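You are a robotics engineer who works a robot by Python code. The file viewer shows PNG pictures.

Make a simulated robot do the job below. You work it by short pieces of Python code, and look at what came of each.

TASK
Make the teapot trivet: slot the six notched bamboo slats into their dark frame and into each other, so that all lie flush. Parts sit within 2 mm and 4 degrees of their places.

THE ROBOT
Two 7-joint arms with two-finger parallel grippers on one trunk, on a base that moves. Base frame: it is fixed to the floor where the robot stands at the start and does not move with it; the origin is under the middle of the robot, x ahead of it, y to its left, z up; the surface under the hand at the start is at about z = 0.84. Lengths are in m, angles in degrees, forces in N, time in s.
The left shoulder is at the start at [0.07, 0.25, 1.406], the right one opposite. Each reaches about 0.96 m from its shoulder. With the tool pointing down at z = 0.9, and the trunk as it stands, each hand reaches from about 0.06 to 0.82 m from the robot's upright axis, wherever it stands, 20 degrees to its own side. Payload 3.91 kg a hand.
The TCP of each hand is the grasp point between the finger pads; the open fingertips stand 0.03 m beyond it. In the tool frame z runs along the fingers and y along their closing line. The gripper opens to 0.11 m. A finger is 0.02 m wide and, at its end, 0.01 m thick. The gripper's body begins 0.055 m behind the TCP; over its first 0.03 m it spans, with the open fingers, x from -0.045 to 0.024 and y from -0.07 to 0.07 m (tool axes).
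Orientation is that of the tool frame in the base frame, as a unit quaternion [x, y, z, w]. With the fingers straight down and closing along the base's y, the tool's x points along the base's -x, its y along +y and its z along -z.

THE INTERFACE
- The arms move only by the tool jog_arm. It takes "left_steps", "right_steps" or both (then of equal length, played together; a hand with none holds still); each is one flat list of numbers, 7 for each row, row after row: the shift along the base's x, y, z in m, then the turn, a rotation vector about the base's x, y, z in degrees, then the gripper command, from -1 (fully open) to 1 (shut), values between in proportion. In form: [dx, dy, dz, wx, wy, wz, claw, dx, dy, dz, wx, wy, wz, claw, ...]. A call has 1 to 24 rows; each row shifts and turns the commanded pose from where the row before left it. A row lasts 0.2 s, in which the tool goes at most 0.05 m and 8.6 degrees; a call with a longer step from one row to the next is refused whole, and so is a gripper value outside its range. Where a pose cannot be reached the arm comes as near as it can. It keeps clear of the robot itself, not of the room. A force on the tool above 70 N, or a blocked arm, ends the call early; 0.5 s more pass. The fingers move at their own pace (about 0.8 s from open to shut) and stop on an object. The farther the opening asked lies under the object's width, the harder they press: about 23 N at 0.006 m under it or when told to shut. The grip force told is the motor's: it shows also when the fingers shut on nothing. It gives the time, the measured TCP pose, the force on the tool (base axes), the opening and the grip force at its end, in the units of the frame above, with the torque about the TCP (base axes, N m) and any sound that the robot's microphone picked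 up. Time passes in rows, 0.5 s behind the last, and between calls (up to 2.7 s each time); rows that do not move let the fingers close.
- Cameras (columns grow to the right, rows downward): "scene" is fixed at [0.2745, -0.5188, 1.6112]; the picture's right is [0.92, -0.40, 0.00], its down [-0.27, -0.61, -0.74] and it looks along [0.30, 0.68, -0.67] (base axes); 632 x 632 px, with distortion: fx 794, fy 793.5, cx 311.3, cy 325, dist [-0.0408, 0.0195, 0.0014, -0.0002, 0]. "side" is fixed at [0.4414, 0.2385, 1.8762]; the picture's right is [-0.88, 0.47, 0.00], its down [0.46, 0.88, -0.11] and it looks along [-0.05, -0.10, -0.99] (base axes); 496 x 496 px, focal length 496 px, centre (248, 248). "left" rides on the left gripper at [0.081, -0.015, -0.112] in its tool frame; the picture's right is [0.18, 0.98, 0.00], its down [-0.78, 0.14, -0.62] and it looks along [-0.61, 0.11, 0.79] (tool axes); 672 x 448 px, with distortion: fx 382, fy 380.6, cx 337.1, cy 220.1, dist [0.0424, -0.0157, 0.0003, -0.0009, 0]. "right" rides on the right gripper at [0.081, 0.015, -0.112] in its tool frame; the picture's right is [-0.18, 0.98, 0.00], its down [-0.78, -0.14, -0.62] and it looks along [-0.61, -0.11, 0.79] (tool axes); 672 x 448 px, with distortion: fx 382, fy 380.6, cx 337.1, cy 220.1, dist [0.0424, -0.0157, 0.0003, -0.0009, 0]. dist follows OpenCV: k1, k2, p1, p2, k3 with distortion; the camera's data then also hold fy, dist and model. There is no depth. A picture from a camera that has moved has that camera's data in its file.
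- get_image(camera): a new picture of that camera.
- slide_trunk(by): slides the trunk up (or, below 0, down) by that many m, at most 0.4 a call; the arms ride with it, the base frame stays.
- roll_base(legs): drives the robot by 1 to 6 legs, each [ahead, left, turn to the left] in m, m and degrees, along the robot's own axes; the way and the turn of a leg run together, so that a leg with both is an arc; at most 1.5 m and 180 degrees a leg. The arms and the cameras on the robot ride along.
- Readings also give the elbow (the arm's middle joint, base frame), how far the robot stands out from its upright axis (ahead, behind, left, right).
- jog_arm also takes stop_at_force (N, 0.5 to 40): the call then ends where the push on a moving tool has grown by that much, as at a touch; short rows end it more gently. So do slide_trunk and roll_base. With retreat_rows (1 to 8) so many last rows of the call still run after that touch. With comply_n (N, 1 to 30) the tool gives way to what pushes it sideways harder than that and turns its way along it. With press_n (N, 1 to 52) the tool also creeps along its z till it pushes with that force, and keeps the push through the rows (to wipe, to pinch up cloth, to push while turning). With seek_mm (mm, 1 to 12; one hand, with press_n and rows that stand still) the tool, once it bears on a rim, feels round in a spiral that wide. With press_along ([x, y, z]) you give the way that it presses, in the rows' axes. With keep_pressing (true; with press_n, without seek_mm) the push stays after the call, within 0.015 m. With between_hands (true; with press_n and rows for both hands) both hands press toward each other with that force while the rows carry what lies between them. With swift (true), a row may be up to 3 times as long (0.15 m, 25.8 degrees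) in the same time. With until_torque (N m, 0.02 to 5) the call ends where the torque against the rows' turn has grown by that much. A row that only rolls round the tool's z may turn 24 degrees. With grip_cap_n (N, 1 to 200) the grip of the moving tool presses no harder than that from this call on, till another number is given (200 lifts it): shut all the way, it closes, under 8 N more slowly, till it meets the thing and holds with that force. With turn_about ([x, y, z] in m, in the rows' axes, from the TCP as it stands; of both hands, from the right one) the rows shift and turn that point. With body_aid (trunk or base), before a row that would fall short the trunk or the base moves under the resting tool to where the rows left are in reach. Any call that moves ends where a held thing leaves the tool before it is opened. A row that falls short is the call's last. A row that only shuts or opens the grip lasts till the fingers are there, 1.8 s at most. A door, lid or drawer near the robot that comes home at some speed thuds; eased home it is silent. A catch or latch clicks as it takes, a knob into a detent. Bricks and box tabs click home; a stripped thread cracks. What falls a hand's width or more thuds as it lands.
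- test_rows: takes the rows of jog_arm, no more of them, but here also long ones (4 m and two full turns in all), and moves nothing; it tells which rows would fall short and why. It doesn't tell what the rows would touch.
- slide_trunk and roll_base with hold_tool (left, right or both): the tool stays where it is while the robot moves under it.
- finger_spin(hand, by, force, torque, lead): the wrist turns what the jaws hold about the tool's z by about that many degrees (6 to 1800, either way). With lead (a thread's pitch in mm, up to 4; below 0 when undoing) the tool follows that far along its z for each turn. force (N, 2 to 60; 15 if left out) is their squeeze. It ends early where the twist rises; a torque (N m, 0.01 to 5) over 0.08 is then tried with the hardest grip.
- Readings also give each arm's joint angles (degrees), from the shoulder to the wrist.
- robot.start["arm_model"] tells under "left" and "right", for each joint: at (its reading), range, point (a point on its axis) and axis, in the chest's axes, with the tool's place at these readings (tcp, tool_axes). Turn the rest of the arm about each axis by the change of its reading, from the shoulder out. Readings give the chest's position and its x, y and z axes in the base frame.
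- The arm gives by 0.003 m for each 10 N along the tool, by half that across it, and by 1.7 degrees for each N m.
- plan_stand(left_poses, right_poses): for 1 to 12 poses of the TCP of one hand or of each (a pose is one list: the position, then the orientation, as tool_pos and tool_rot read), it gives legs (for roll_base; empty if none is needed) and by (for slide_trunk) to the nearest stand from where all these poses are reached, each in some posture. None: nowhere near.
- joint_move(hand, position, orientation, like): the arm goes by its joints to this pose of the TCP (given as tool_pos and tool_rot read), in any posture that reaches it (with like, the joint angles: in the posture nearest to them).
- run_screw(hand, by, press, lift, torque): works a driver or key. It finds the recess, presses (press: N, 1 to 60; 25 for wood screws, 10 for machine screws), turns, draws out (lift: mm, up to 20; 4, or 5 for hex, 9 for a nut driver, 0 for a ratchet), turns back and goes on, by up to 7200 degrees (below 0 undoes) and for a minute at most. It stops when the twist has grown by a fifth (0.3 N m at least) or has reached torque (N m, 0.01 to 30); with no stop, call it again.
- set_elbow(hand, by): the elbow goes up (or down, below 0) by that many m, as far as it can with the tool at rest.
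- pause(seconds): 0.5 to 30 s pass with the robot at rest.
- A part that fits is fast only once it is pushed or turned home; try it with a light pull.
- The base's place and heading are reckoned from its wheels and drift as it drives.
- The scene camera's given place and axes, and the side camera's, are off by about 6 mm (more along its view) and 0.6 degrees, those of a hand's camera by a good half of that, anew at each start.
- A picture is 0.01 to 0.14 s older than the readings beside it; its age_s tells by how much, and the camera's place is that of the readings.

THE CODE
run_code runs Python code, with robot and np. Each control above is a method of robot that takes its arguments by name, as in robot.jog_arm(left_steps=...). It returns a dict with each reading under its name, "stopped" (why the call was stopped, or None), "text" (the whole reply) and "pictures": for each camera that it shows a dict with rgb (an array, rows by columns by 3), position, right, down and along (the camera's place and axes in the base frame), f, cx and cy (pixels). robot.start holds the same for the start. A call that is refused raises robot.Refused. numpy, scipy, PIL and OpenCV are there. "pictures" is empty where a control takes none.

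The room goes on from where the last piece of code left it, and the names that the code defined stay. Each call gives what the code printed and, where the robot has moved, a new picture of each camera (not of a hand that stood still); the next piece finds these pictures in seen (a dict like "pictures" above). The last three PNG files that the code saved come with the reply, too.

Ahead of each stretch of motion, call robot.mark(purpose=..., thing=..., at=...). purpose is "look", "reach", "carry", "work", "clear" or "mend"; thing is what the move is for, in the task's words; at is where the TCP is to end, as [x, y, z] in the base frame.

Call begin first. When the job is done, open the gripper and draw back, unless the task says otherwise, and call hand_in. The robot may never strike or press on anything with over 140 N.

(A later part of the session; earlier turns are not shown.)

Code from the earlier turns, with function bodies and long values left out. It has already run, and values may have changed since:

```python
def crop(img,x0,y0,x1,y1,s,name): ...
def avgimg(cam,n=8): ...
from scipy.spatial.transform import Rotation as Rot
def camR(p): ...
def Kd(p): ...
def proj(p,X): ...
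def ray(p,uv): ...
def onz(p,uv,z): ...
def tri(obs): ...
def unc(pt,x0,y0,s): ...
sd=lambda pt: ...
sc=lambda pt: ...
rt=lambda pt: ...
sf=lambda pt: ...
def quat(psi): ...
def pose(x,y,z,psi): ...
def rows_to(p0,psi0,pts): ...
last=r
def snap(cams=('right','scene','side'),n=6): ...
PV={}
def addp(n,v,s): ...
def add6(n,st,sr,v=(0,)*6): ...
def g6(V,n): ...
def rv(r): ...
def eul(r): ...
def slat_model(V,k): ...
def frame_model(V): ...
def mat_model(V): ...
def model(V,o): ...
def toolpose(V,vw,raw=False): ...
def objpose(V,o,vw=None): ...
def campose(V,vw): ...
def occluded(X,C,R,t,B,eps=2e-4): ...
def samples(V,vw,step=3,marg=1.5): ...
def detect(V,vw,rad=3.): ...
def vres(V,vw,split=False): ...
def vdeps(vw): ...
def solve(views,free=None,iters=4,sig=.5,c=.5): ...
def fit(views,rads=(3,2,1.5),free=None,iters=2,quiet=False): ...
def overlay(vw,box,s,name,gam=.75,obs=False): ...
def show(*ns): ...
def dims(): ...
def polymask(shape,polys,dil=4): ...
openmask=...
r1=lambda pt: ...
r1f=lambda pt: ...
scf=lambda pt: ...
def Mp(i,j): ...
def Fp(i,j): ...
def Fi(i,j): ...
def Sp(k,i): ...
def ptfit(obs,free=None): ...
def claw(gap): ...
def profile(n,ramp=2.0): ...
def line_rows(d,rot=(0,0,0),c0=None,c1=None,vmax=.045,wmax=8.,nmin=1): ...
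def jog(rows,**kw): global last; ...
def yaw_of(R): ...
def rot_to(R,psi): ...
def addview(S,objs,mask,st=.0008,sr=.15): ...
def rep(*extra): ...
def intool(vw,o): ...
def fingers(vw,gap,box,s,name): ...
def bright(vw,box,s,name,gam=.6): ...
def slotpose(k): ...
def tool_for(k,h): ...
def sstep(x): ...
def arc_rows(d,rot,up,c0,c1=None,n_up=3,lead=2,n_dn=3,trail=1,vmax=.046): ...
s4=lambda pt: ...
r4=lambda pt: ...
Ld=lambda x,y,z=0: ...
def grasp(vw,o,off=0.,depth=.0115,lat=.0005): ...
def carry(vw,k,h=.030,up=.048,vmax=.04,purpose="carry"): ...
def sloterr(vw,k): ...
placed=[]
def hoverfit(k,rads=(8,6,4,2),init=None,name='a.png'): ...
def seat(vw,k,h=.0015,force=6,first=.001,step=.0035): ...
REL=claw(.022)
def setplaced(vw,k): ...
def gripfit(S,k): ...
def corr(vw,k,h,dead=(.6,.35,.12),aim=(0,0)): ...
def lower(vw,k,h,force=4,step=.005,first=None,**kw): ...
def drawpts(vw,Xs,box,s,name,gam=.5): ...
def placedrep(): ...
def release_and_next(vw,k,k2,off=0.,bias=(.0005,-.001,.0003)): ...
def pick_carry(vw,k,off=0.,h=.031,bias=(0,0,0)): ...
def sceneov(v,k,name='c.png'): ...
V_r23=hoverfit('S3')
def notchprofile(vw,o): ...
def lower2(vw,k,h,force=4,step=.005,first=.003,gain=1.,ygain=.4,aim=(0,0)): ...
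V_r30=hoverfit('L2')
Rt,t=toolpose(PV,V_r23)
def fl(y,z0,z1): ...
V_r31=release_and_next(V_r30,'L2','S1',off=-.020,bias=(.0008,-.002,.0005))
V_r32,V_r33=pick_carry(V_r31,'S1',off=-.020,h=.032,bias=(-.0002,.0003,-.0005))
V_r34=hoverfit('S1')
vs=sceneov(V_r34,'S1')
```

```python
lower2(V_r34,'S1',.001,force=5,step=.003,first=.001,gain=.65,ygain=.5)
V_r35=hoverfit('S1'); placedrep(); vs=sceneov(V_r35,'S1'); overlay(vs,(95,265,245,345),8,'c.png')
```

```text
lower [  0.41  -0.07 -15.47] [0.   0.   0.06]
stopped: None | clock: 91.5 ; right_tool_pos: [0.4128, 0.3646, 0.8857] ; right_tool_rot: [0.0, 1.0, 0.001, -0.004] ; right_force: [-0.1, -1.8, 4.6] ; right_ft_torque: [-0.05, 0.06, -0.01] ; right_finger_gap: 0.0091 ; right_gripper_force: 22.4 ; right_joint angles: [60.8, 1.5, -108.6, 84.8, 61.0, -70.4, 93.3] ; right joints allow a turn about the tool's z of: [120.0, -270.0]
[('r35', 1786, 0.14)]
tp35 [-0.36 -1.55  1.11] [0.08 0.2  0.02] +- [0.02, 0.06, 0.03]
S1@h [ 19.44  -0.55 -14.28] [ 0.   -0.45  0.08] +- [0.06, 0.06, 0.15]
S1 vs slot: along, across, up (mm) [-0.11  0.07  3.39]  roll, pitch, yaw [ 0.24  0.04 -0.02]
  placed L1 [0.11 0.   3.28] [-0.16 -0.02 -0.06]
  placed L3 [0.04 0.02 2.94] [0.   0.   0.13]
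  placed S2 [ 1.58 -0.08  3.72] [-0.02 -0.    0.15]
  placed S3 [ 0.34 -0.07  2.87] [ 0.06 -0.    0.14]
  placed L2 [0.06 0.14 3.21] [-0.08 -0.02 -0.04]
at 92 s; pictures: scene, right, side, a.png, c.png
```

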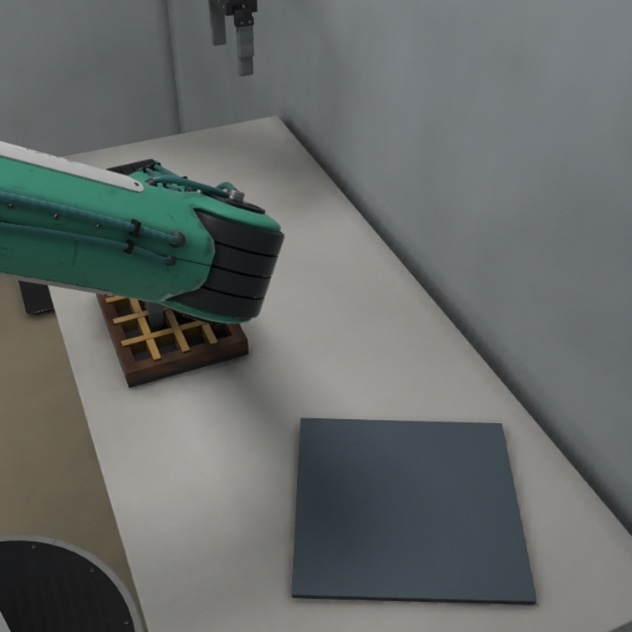

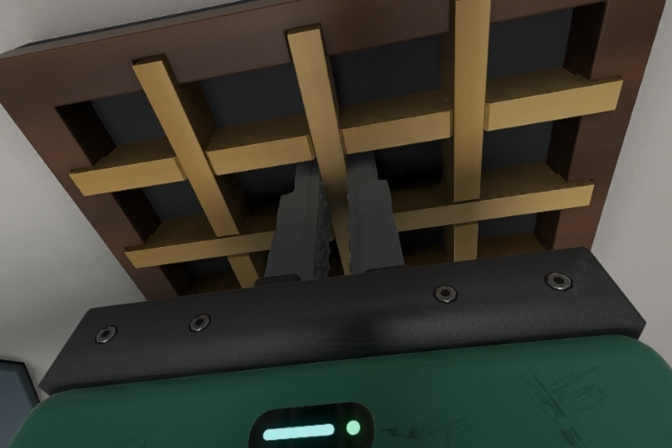

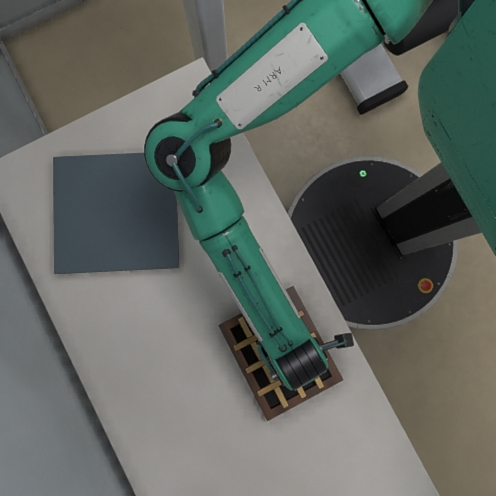

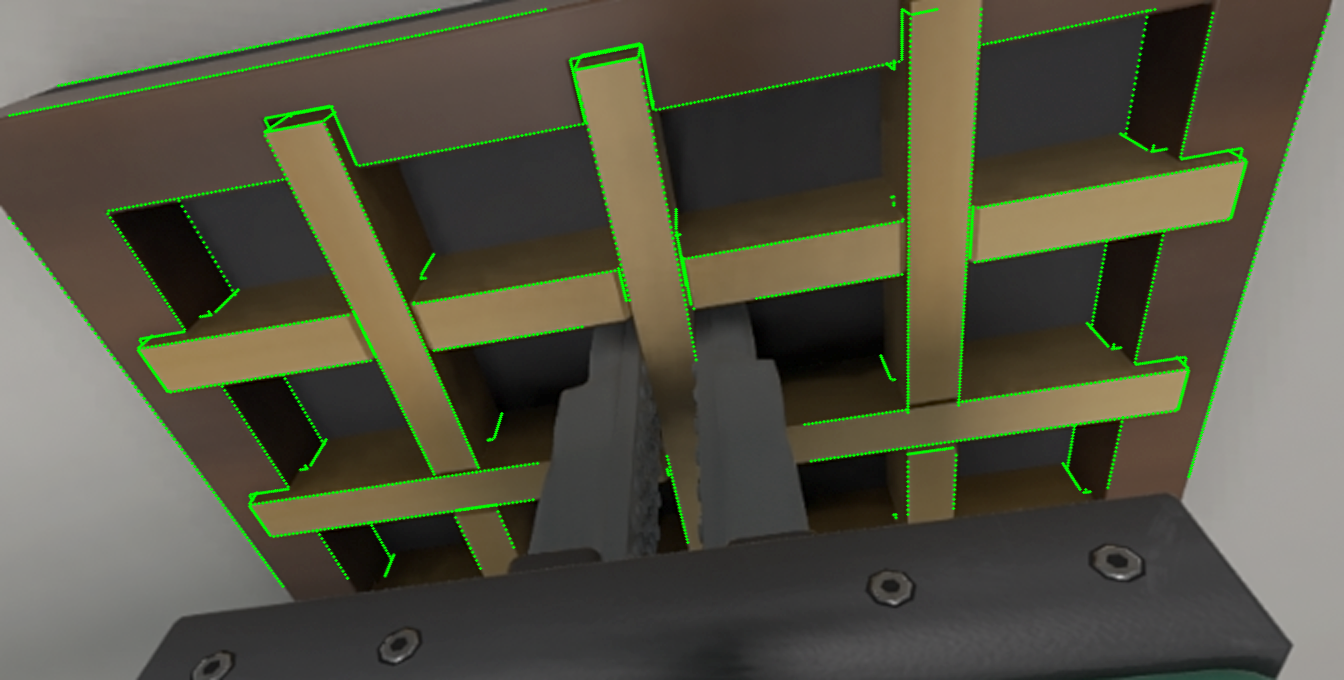

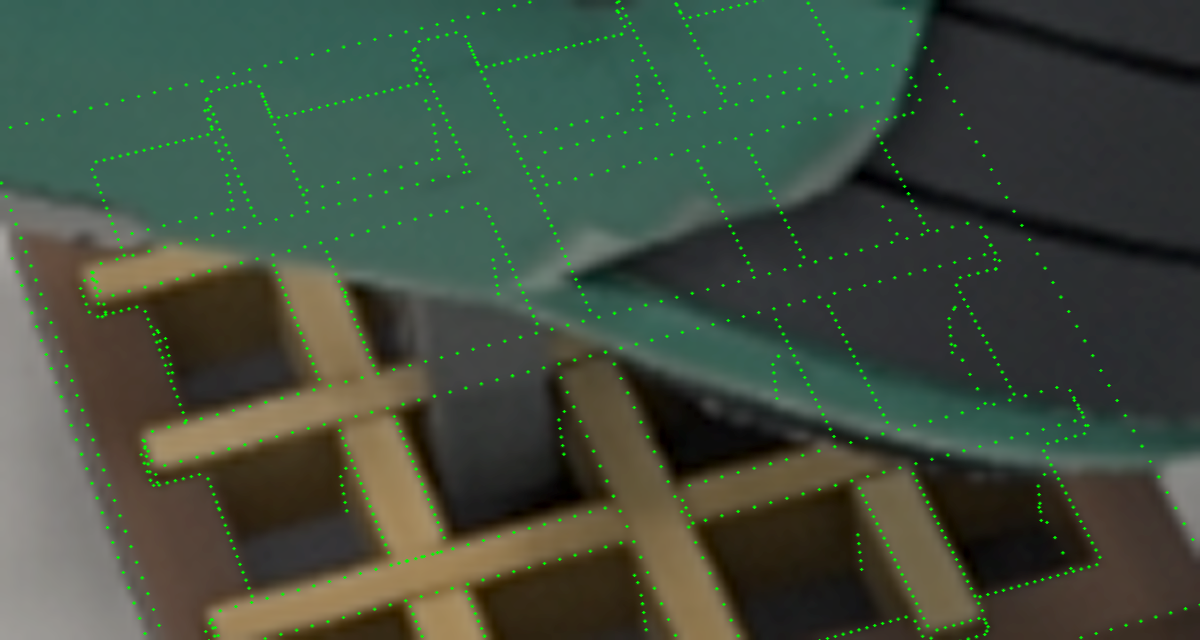

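```python
setplaced(V_r35,'S1')
rows=[[0,0,.012,0,0,0,REL],[0,0,.026,0,0,0,REL],[-.006,-.002,.04,0,0,0,.2],[-.016,-.005,.04,0,0,0,-.3],[-.016,-.005,.035,0,0,0,-.8],[-.008,-.002,.018,0,0,0,-1],[-.002,0,.005,0,0,0,-1]]
print(robot.test_rows(right_steps=[float(v) for r_ in rows for v in r_])['text'])
robot.mark(purpose="clear",thing="middle short slat, finished trivet",at=[0.365,0.35,1.06])
jog([[0]*6+[REL]]); assert last['right_finger_gap']>.018
jog(rows)
SF=snap(n=10)
VF=addview(SF,['F']+[k+'@p' for k in placed],openmask,st=.002)
for k in placed:
    Rs,ts=slotpose(k); add6(k+'@p',(.002,.002,.002),(1,1,1),np.r_[ts+[0,0,.0032],0,0,Rot.from_matrix(Rs).as_euler('xyz')[2]])
fit([VF],(6,4,2),free=lambda n:n.startswith(VF['tp']+'.'))
overlay(VF,(190,20,540,270),3,'a.png'); bright(VF,(190,20,540,270),3,'b.png',.8); crop(SF['scene']['rgb'],85,245,255,400,6,'c.png')
```

```text
every row is in reach
stopped: None | clock: 92.5 ; right_tool_pos: [0.4128, 0.3651, 0.8858] ; right_tool_rot: [0.0, 1.0, 0.001, -0.004] ; right_force: [0.0, -0.5, 0.6] ; right_mean force: [-0.26, -0.2, -0.18] ; right_ft_torque: [0.0, -0.02, -0.03] ; right_finger_gap: 0.0221 ; right_gripper_force: 0.0 ; right_joint angles: [60.8, 1.5, -108.5, 84.8, 61.0, -70.4, 93.3] ; right joints allow a turn about the tool's z of: [120.0, -270.0]
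stopped: None | clock: 94.3 ; right_tool_pos: [0.3661, 0.3508, 1.0597] ; right_tool_rot: [0.0, 1.0, -0.003, 0.0] ; right_force: [0.2, 0.0, 0.0] ; right_ft_torque: [0.02, -0.01, 0.03] ; right_finger_gap: 0.1102 ; right_gripper_force: 0.1 ; right_joint angles: [72.8, 5.2, -99.9, 109.5, 69.9, -85.5, 106.7] ; right joints allow a turn about the tool's z of: [80.0, -280.0]
[('r36', 1617, 0.27)]
at 94 s; pictures: scene, right, side, a.png, b.png, c.png
```

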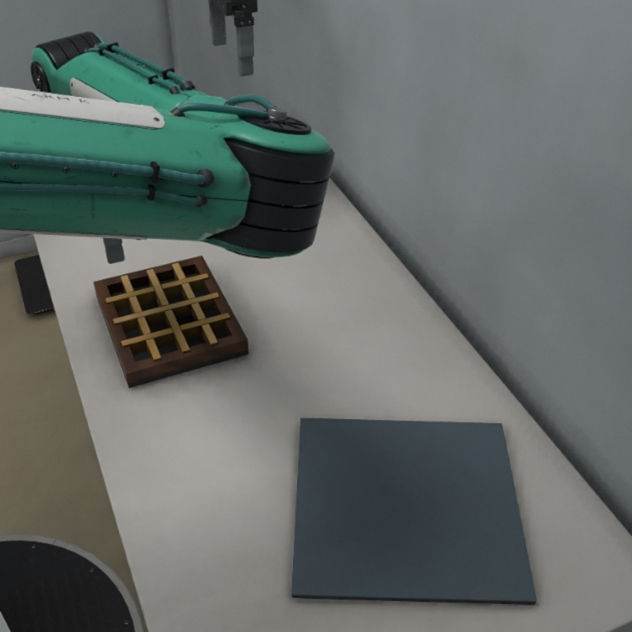

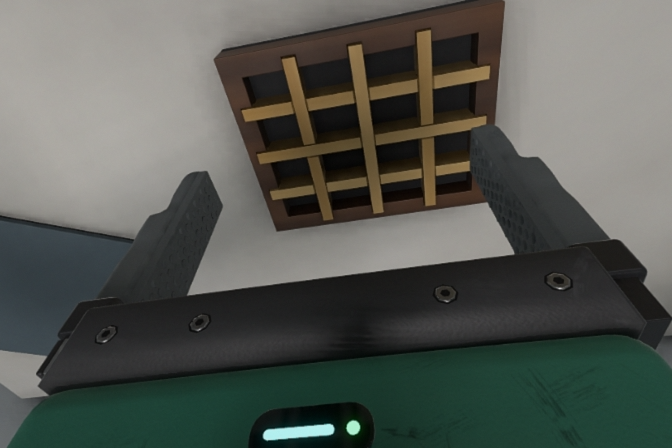

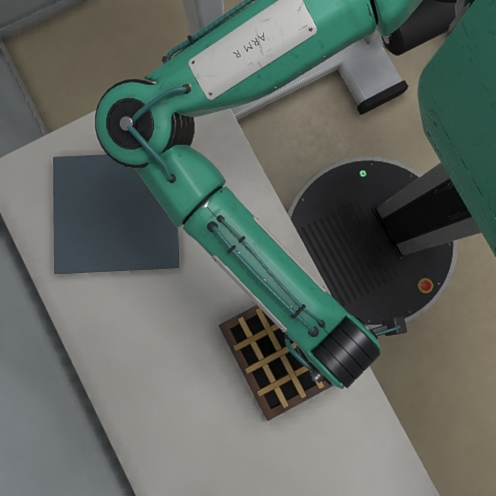

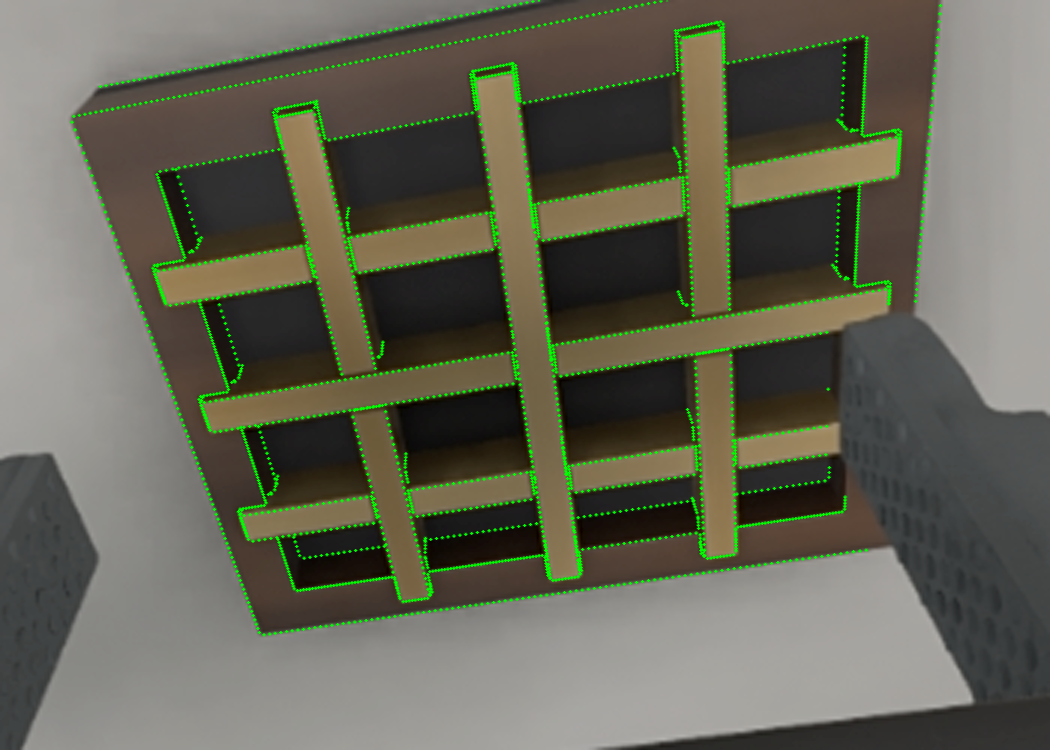

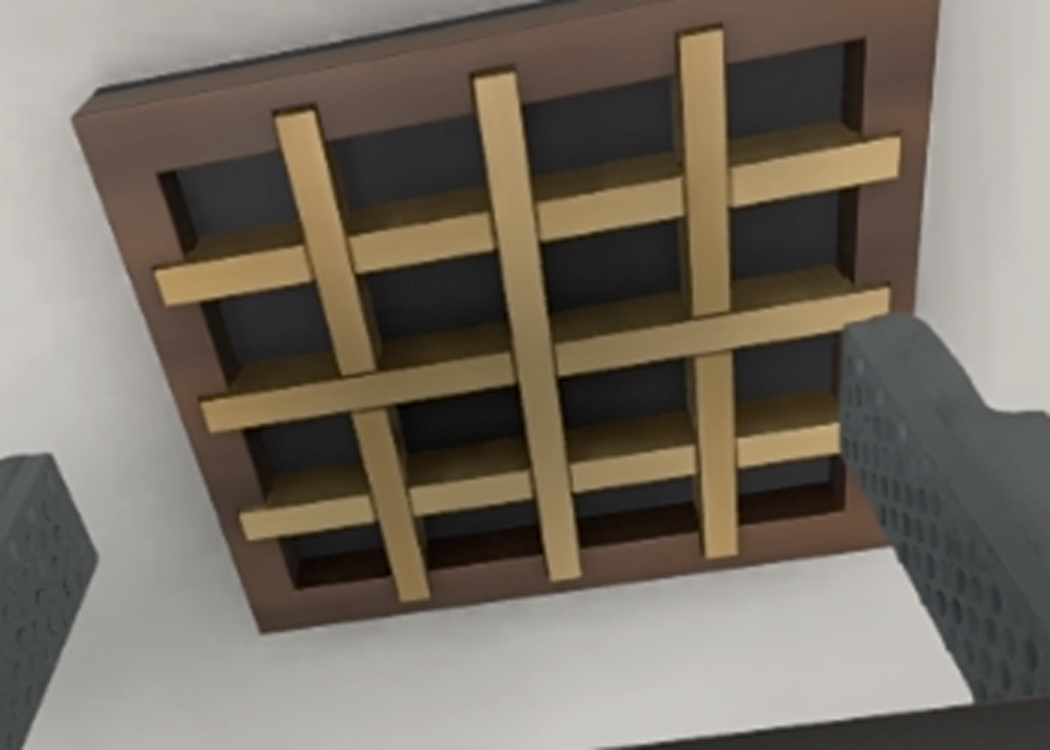

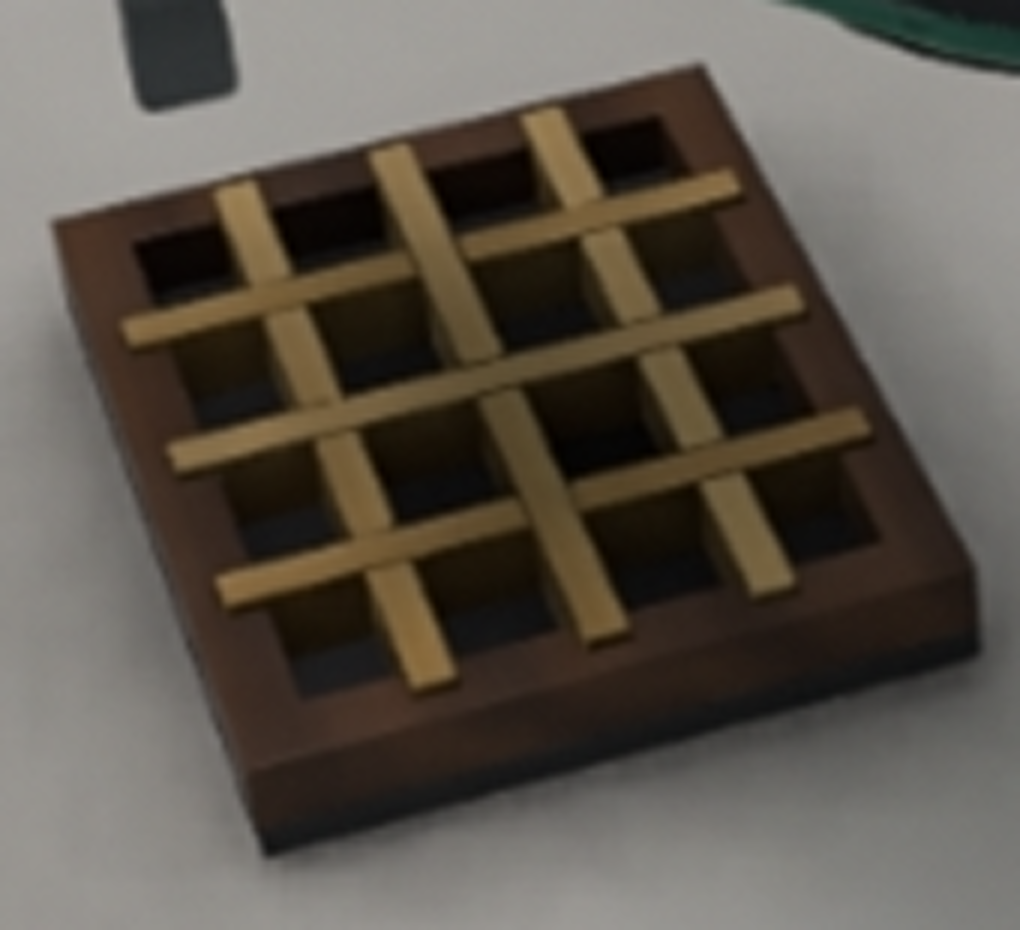

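```python
VFs=dict(name='sceneF',cam='scene',pic=SF['scene'],objs=VF['objs']+['M'],far=True)
fit([VF,VFs],(2,1.5,1.2),free=lambda n:n.startswith(VF['tp']+'.') or '@p' in n)
placedrep()
print('frame/mat residual px',[(d['o'],round(float(np.median(abs(r_))),2)) for d,r_ in zip(VFs['det'],vres(PV,VFs,True)) if d['o'] in 'FM'])
print('slat height',PV['H'],'frame inner depth',PV['fh'])
```

```text
[('r36', 1561, 0.17), ('sceneF', 1097, 0.15)]
  placed L1 [ 0.36 -0.13  2.68] [-0.61  0.19 -0.06]
  placed L3 [-0.35  0.43  3.06] [-0.73  0.1  -0.07]
  placed S2 [-0.2   0.29  3.2 ] [0.21 0.09 0.19]
  placed S3 [0.09 0.23 3.25] [0.32 0.04 0.07]
  placed L2 [ 0.18 -0.02  2.82] [-0.31  0.19 -0.01]
  placed S1 [0.11 0.33 3.26] [0.1  0.05 0.  ]
frame/mat residual px [('F', 0.1), ('M', 0.11)]
slat height 0.02269434232459843 frame inner depth 0.018534981873339736
at 94 s; pictures: none, as the robot has not moved
```

Request:
hand_in()

```text
Handed in.
```

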